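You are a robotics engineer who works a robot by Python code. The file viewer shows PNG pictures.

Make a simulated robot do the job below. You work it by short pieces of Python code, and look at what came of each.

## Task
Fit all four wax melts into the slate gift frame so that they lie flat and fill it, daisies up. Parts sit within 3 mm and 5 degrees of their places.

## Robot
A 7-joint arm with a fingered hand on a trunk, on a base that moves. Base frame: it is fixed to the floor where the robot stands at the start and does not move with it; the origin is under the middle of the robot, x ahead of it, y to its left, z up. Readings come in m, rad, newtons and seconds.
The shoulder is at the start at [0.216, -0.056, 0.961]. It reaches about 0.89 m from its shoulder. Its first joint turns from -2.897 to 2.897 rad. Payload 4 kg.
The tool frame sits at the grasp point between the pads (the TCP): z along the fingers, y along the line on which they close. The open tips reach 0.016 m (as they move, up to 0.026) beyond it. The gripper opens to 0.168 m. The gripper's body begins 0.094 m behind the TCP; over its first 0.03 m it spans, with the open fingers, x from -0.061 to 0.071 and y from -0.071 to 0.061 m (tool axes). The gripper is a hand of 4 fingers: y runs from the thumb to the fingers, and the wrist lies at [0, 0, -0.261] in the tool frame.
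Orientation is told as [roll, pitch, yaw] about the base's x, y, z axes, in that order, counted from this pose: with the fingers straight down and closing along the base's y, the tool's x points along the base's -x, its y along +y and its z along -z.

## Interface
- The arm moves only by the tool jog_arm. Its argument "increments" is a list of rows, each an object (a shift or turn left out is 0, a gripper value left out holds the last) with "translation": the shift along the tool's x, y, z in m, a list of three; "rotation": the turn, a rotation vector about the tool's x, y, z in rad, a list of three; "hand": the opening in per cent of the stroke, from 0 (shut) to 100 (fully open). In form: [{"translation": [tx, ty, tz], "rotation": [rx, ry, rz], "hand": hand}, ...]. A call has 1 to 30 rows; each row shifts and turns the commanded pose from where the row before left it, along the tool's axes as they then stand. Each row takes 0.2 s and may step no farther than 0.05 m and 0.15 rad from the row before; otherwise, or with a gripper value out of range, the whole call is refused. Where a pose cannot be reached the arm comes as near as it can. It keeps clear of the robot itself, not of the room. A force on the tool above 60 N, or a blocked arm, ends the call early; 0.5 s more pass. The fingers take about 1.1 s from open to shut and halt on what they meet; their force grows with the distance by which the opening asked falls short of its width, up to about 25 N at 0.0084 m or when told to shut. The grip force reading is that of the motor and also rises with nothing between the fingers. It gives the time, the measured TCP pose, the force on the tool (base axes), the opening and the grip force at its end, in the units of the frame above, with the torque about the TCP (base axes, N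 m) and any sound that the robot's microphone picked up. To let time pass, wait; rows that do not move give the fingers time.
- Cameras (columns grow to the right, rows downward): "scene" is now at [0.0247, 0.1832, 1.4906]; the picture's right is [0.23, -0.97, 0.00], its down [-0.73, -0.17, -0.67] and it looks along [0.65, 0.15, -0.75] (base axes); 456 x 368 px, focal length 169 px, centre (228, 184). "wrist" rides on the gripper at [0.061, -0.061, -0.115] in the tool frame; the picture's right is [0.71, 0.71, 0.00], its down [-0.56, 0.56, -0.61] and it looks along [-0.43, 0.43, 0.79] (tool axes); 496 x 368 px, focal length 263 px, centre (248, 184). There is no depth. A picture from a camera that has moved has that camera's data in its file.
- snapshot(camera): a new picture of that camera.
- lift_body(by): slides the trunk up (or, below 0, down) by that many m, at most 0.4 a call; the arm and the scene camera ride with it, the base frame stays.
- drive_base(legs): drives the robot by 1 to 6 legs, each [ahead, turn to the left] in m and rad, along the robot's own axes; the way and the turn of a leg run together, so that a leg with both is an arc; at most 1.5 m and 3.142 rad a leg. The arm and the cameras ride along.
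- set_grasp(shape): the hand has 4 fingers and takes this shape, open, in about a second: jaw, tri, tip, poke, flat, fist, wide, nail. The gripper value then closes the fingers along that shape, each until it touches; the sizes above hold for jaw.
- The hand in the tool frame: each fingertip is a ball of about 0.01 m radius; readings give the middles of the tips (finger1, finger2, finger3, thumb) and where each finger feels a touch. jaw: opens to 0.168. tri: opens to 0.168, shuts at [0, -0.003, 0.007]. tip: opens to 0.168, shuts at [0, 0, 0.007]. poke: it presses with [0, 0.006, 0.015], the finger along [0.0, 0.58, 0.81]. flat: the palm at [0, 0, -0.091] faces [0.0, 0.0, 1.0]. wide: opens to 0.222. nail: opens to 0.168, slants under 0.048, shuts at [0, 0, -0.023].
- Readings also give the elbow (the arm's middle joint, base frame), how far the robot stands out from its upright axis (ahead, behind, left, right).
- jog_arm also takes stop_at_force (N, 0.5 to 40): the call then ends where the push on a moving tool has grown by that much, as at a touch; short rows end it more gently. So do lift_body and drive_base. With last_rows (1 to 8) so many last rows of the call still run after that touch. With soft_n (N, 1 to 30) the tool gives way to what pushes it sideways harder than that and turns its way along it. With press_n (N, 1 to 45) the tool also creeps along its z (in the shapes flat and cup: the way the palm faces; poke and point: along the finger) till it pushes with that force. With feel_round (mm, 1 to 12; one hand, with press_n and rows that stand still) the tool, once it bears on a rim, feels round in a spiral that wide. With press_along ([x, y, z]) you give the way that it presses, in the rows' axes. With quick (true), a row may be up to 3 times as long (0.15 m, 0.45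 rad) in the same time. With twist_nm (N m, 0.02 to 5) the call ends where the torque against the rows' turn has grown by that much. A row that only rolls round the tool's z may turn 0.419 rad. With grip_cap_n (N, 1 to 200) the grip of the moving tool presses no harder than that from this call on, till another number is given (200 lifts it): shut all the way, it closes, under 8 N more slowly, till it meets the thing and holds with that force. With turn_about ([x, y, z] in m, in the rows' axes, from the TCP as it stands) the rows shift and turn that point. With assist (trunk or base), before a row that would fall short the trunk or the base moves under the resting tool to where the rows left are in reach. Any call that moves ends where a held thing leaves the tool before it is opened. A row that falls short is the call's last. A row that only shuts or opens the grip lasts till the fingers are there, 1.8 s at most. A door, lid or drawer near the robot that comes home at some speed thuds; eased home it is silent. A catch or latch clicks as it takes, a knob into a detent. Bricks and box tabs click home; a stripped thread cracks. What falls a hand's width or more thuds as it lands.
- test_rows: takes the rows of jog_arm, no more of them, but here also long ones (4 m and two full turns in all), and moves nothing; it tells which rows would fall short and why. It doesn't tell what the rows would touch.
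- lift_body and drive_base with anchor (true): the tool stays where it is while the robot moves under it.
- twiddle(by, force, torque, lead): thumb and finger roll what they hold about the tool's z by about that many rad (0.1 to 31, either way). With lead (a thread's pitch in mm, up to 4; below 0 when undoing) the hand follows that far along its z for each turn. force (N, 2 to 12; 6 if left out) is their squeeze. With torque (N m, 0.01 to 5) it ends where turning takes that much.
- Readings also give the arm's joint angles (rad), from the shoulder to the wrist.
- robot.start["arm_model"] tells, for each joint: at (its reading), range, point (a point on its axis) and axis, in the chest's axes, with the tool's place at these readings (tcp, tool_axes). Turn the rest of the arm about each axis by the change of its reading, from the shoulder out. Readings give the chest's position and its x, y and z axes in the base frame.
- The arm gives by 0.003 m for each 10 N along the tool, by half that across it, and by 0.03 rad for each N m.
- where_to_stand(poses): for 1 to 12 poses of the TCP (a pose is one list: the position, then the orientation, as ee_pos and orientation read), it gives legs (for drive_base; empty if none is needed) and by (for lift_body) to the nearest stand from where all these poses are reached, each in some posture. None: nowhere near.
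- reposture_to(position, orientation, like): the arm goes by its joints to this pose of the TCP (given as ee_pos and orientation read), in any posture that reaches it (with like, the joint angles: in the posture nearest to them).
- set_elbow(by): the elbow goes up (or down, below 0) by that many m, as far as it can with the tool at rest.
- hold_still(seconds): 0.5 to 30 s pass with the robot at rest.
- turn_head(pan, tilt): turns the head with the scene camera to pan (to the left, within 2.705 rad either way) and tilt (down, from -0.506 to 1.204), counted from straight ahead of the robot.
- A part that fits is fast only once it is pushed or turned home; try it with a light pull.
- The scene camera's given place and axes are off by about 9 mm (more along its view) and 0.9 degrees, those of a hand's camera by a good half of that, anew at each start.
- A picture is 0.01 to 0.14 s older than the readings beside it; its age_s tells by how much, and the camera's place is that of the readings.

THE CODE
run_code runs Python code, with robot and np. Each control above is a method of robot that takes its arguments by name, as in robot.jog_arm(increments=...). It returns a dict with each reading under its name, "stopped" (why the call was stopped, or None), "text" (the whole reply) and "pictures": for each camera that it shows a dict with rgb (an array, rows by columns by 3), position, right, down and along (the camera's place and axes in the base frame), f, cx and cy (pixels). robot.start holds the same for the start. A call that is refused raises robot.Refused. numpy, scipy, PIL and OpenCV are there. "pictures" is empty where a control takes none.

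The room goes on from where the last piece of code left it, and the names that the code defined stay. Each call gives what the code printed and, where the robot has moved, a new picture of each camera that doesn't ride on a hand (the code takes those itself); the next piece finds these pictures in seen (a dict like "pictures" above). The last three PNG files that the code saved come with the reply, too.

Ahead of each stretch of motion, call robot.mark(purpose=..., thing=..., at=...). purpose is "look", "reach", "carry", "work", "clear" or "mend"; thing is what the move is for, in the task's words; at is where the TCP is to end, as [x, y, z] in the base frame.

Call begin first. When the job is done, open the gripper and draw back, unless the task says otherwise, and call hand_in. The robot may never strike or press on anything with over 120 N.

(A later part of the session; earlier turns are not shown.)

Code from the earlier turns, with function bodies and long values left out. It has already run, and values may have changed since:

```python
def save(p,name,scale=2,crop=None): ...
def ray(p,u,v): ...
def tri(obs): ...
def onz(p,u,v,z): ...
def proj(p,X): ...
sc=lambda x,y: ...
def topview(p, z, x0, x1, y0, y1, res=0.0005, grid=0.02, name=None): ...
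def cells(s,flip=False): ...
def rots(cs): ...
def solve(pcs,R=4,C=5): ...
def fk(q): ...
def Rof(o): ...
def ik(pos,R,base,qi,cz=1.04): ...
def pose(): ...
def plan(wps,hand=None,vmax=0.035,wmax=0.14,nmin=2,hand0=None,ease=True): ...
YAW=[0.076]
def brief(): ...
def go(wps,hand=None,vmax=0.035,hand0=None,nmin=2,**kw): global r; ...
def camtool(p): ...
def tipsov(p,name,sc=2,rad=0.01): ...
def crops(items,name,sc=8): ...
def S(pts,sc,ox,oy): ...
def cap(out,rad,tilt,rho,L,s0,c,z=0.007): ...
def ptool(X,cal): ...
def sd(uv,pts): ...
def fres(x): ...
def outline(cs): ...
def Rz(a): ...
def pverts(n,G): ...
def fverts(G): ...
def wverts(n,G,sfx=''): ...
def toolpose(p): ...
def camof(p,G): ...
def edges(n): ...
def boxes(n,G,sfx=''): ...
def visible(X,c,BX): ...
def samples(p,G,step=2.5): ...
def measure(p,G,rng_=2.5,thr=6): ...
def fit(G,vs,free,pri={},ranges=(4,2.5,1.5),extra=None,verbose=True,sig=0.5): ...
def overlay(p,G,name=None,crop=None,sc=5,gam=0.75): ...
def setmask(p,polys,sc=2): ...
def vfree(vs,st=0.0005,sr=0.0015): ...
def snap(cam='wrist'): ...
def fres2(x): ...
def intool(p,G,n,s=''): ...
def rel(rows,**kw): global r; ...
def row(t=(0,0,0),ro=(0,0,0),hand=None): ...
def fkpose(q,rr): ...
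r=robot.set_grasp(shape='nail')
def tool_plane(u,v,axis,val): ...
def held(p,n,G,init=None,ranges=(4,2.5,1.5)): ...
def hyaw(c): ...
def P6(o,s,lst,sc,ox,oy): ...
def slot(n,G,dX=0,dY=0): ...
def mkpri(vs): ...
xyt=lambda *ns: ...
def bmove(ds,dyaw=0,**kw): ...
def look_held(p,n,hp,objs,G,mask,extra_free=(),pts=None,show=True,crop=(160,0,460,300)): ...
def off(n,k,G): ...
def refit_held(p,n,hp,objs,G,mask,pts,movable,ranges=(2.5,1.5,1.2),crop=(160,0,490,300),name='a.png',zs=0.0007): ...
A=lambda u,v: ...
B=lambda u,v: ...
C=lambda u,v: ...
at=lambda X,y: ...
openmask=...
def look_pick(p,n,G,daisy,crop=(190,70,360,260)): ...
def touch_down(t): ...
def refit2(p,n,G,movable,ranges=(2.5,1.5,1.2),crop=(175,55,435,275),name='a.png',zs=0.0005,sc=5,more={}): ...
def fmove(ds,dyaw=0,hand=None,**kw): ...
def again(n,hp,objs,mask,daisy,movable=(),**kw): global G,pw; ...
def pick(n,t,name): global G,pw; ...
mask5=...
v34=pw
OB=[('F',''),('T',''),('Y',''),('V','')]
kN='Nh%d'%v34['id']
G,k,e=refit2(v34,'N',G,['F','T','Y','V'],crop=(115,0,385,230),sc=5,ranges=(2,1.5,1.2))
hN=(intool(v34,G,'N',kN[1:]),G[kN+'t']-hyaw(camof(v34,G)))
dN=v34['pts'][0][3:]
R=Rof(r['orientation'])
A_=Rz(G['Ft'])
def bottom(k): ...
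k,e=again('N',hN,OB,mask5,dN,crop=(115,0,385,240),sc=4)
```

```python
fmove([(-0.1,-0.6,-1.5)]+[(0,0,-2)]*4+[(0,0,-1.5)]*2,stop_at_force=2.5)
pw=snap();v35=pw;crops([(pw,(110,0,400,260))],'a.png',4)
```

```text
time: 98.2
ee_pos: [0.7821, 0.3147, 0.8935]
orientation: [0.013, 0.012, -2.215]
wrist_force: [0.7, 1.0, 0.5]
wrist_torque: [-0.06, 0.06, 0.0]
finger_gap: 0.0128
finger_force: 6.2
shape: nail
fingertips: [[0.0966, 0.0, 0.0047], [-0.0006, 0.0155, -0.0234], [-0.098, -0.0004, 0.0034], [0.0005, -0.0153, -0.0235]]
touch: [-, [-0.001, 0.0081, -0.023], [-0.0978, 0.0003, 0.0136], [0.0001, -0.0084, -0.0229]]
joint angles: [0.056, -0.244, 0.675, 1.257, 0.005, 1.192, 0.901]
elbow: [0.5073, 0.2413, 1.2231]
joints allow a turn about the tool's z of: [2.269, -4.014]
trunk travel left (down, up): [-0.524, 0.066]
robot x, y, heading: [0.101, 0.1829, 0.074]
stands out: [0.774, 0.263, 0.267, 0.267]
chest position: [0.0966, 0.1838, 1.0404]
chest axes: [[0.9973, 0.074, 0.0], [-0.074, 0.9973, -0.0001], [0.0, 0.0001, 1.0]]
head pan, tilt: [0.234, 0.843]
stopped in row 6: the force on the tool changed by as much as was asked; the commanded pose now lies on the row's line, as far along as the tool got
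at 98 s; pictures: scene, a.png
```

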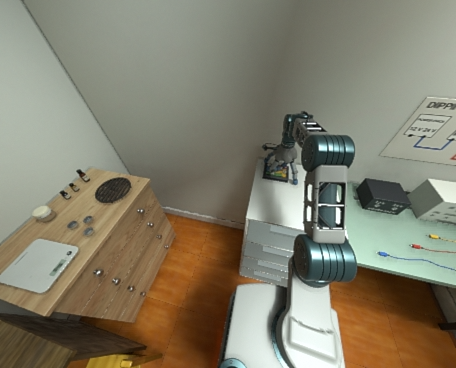

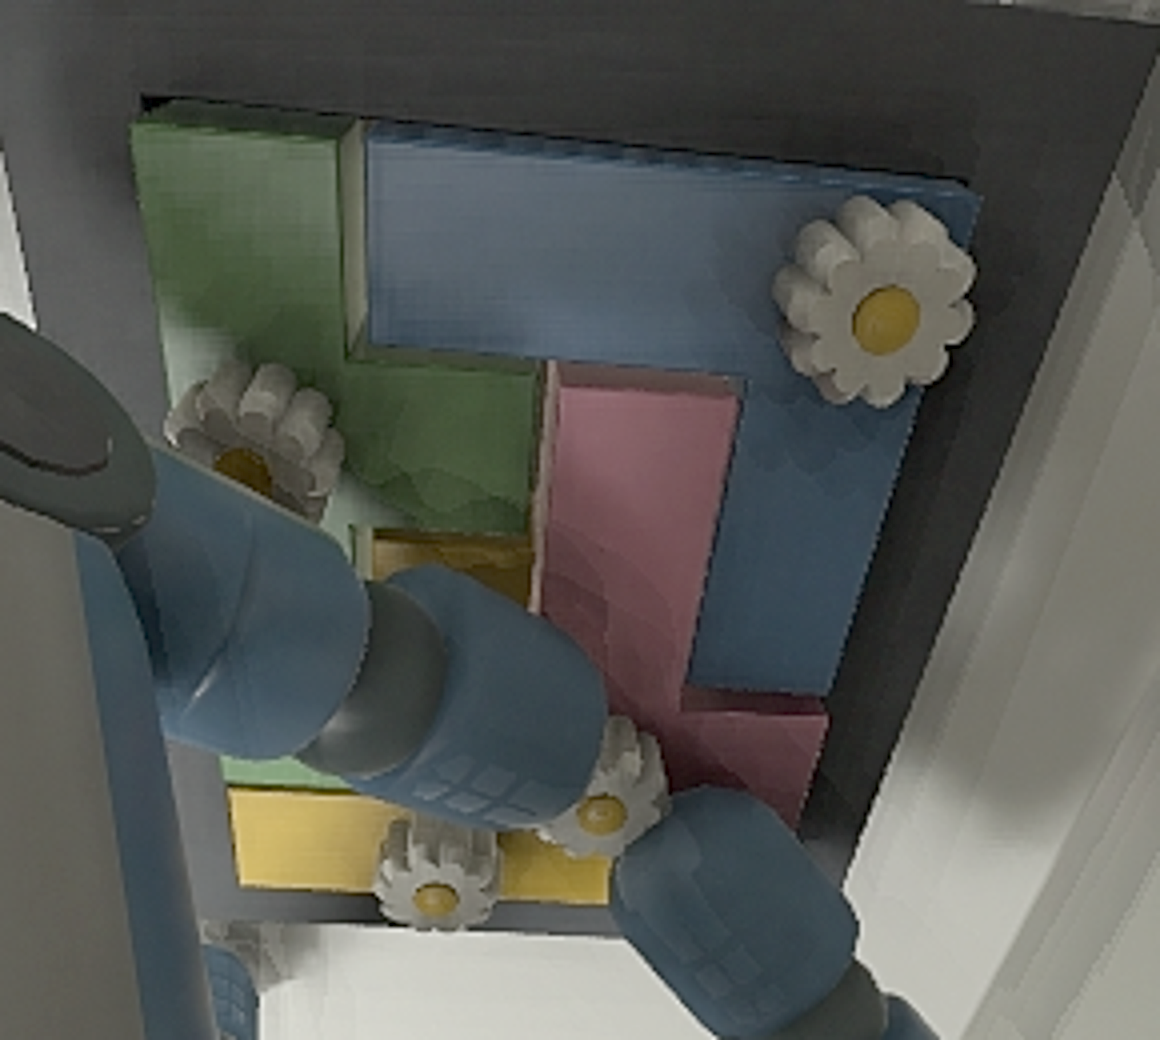

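```python
robot.mark(purpose='clear',thing='pink wax melt',at=[0.782,0.315,0.93])
rel([row(hand=15)])
pw=snap();v36=pw;crops([(pw,(110,0,400,260))],'b.png',4)
G['Nx'],G['Ny']=slot('N',G)+[0.0005,0.0003];G['Nt']=G['Ft'];G['Nz']=G['Tz'];G['Nrx']=G['Nry']=0
setmask(v36,openmask);v36['objs']=OB+[('N','')];v36['pts']=[]
G,_,_=refit2(v36,'',G,['N','V','T','Y'],crop=(110,0,400,260),sc=4,more={'Nz':(G['Nz'],.003),'Nrx':(0,.03),'Nry':(0,.03)})
```

```text
time: 99.5
ee_pos: [0.7823, 0.3145, 0.8934]
orientation: [0.011, 0.015, -2.214]
wrist_force: [0.6, 0.0, 0.0]
mean force: [0.18, 0.33, 0.6]
wrist_torque: [-0.03, 0.0, 0.02]
finger_gap: 0.0262
finger_force: 0.1
shape: nail
fingertips: [[0.1196, -0.0001, -0.0086], [-0.0004, 0.022, -0.0239], [-0.1234, -0.0001, -0.0122], [-0.0007, -0.022, -0.0232]]
joint angles: [0.058, -0.244, 0.674, 1.26, 0.0, 1.189, 0.904]
elbow: [0.5059, 0.2427, 1.2216]
joints allow a turn about the tool's z of: [2.269, -4.014]
trunk travel left (down, up): [-0.524, 0.066]
robot x, y, heading: [0.1009, 0.1829, 0.074]
stands out: [0.79, 0.263, 0.267, 0.267]
chest position: [0.0966, 0.1838, 1.0404]
chest axes: [[0.9973, 0.074, -0.0001], [-0.074, 0.9973, -0.0001], [0.0001, 0.0001, 1.0]]
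head pan, tilt: [0.234, 0.843]
Nx=781.58(0.12) Ny=313.39(0.13) Nt=59.15(2.20) Vx=797.80(0.06) Vy=372.86(0.04) Vt=48.87(1.49) Tx=763.80(0.10) Ty=293.72(0.08) Tt=51.54(2.34) Yx=740.88(0.06) Yy=350.07(0.05) Yt=61.75(1.94) Nz=7.99(0.22) Nrx=-9.96(8.77) Nry=5.60(5.20)
rms px [(53, 743, 0.27)]
N off slot mm [ 0.627  -0.8469] yaw mrad 11.012808743365417 z 0.828457302110338
V off slot mm [0.6961 0.7963] yaw mrad 0.724720986047457 z 1.1000000000000003
T off slot mm [ 0.9064 -0.6468] yaw mrad 3.3965674796864325 z 1.1000000000000003
Y off slot mm [-0.2857 -0.2304] yaw mrad 13.606750810128423 z 1.1000000000000003
e [0.7829 0.3155 0.894 ] dv [0.1, 0.7, 0.6, -0.3, -1.3, -0.3]
a.png (110, 0, 400, 260) 4
at 100 s; pictures: scene, b.png, a.png
```

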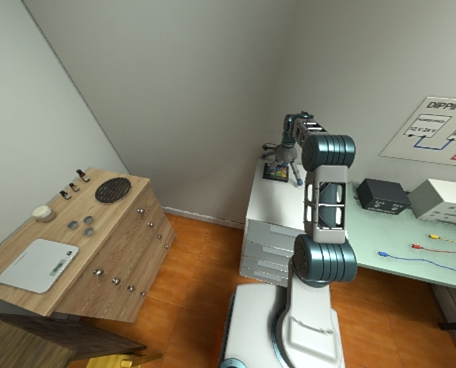

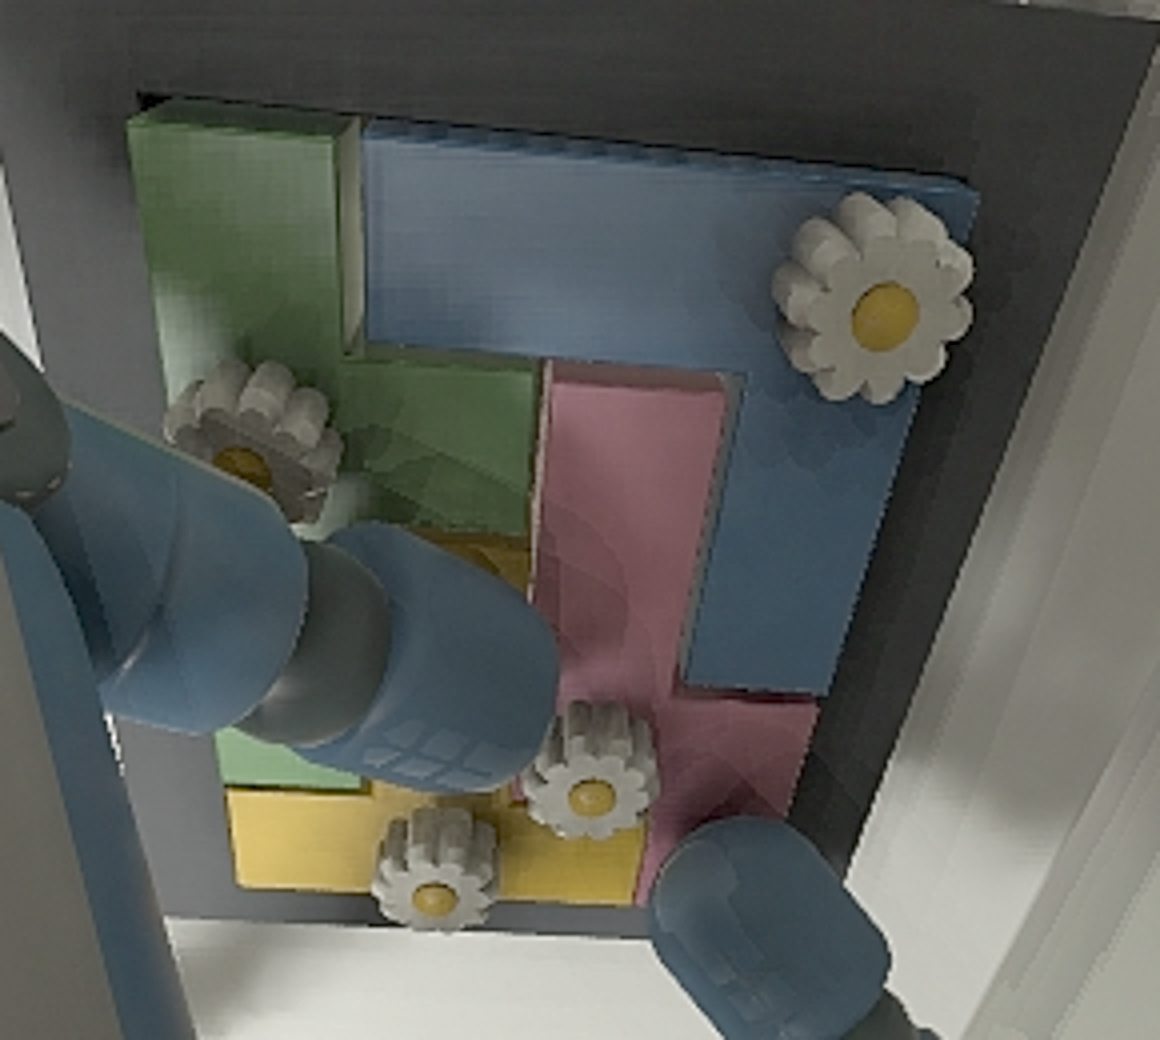

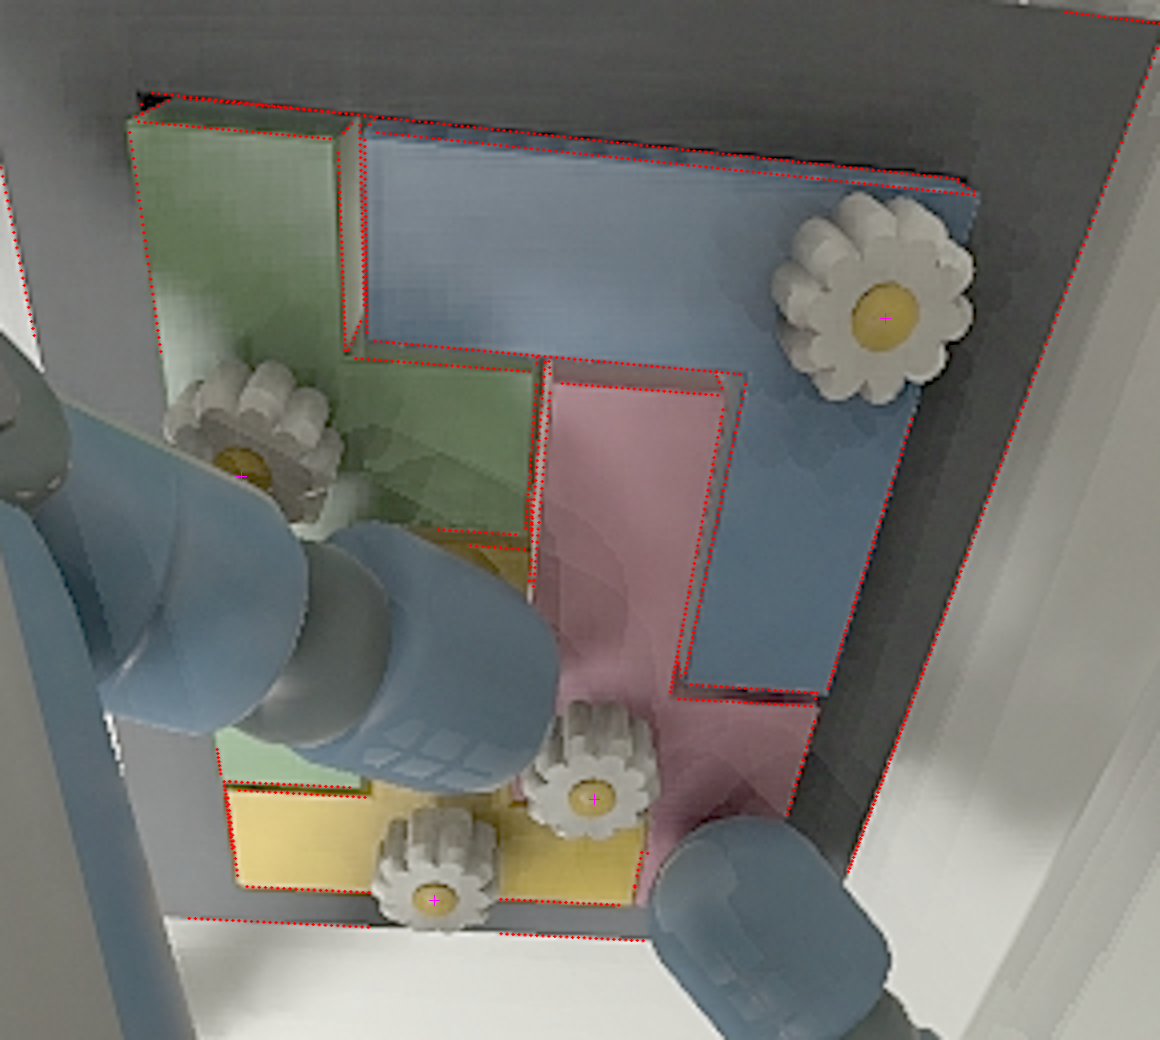

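```python
robot.mark(purpose='clear',thing='slate gift frame',at=[0.67,0.34,1.04])
YAW[0]=-2.214;p0=np.array(r['ee_pos'])
rows,y=plan([(p0+[0,0,0.022],-2.214),([0.755,0.322,0.975],-2.1),([0.67,0.34,1.04],-1.6)],vmax=0.025)
n=len(rows)
for i,w_ in enumerate(rows):
    if i>=n//2:w_['hand']=float(15+85*min(1,(i-n//2+1)/(n-n//2-1)))
rel(rows+[row(hand=100)],grip_cap_n=200)
pw=snap();ps=snap('scene');save(pw,'w.png',2);crops([(ps,(240,140,345,235))],'b.png',9)
```

```text
time: 101.8
ee_pos: [0.6699, 0.34, 1.0406]
orientation: [0.003, 0.001, -1.601]
wrist_force: [-0.4, 0.6, 0.0]
wrist_torque: [0.03, 0.02, -0.01]
finger_gap: 0.168
finger_force: 0.0
shape: nail
fingertips: [[0.1243, 0.0003, -0.0117], [0.0002, 0.0942, 0.0076], [-0.1234, -0.0001, -0.0122], [-0.0002, -0.0928, 0.0076]]
joint angles: [0.075, -0.419, 0.211, 1.442, 0.026, 1.485, 0.421]
elbow: [0.4011, 0.224, 1.2884]
joints allow a turn about the tool's z of: [2.793, -4.538]
trunk travel left (down, up): [-0.524, 0.066]
robot x, y, heading: [0.101, 0.1829, 0.074]
stands out: [0.69, 0.263, 0.267, 0.267]
chest position: [0.0966, 0.1839, 1.0404]
chest axes: [[0.9973, 0.074, -0.0001], [-0.074, 0.9973, -0.0001], [0.0, 0.0001, 1.0]]
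head pan, tilt: [0.234, 0.843]
at 102 s; pictures: scene, w.png, b.png
```

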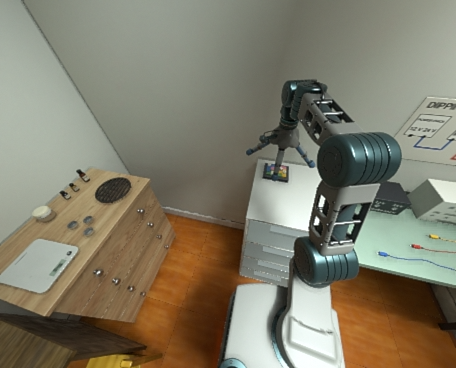

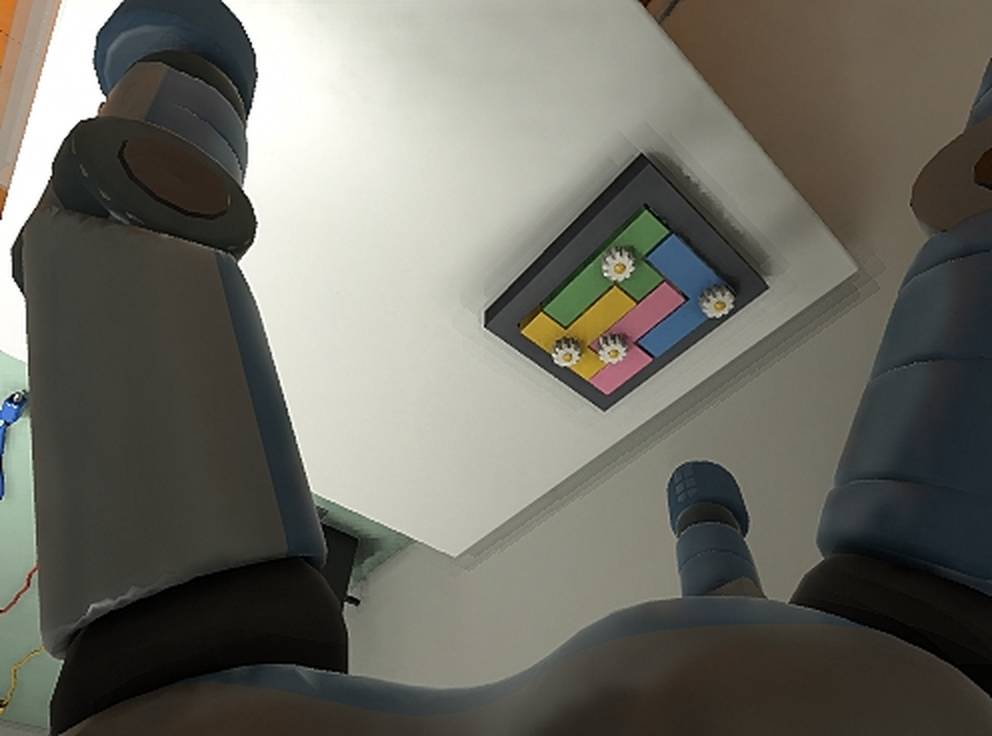

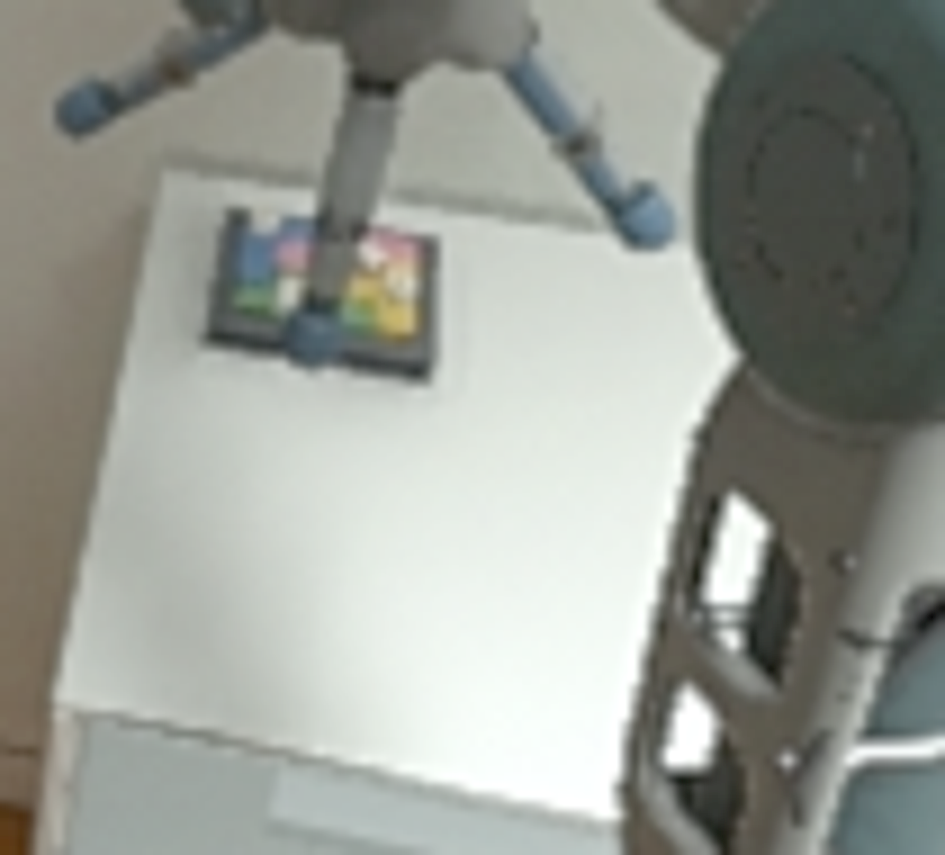

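```python
vF=pw;vF['objs']=OB+[('N','')];vF['pts']=[('Y','',-1,620/2,268/2),('V','',-1,721/2,305/2),('N','',-1,614/2,353/2),('T','',-1,567/2,356/2)]
vs=[v36,vF];pr=vfree(vs,0.001,0.003);pr.update({n+'z':(G[n+'z'],.003) for n in 'TYVN'})
G=fit(G,vs,xyt('T','Y','V','N')+list(pr),pr,ranges=(2,1.5,1.2))
for n in 'TYVN':off(n,n,G)
print('frame moved mm',(G['Fx']-G['F0x'])*1000,(G['Fy']-G['F0y'])*1000)
save(vF,'a.png',7,(235,70,392,212))
```

```text
Tx=763.54(0.09) Ty=293.46(0.14) Tt=47.88(2.20) Yx=740.74(0.05) Yy=350.19(0.05) Yt=58.84(1.70) Vx=797.60(0.06) Vy=372.99(0.05) Vt=47.66(1.49) Nx=781.39(0.09) Ny=313.55(0.09) Nt=57.18(2.03) Tz=7.98(0.15) Yz=8.30(0.12) Vz=8.68(0.12) Nz=8.27(0.17)
rms px [(53, 738, 0.26), (54, 528, 0.24)]
T off slot mm [ 0.6385 -0.8906] yaw mrad -0.2593881098744977 z 0.8172683520495678
Y off slot mm [-0.4144 -0.1013] yaw mrad 10.697965162810602 z 1.1326563271403003
V off slot mm [0.5051 0.9426] yaw mrad -0.48635966980650064 z 1.5177121701947065
N off slot mm [ 0.4424 -0.6777] yaw mrad 9.04266338759606 z 1.1073111322748193
frame moved mm 0.49231863907706064 -0.5286606297268959
at 102 s; pictures: a.png
```

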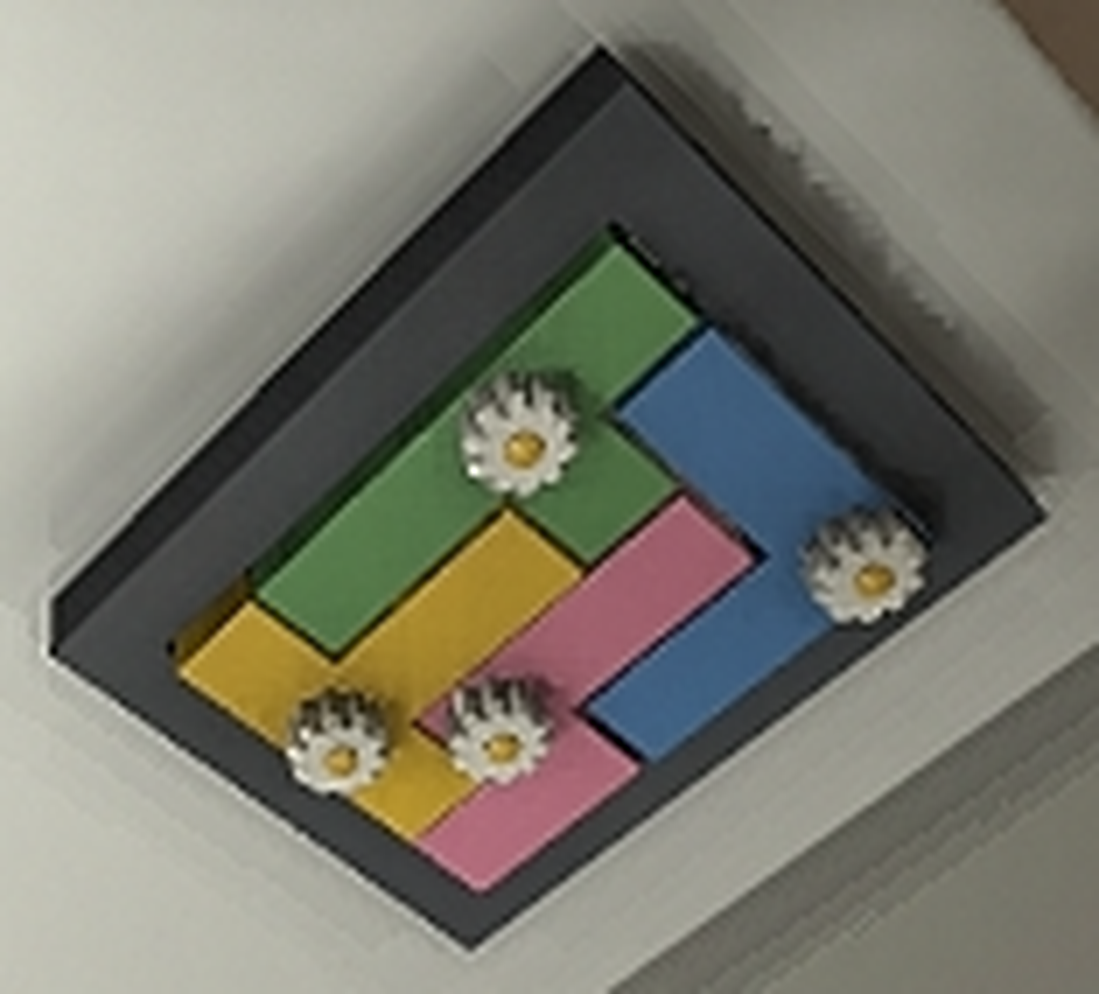

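Request:
hand_in()

```text
Handed in.
```

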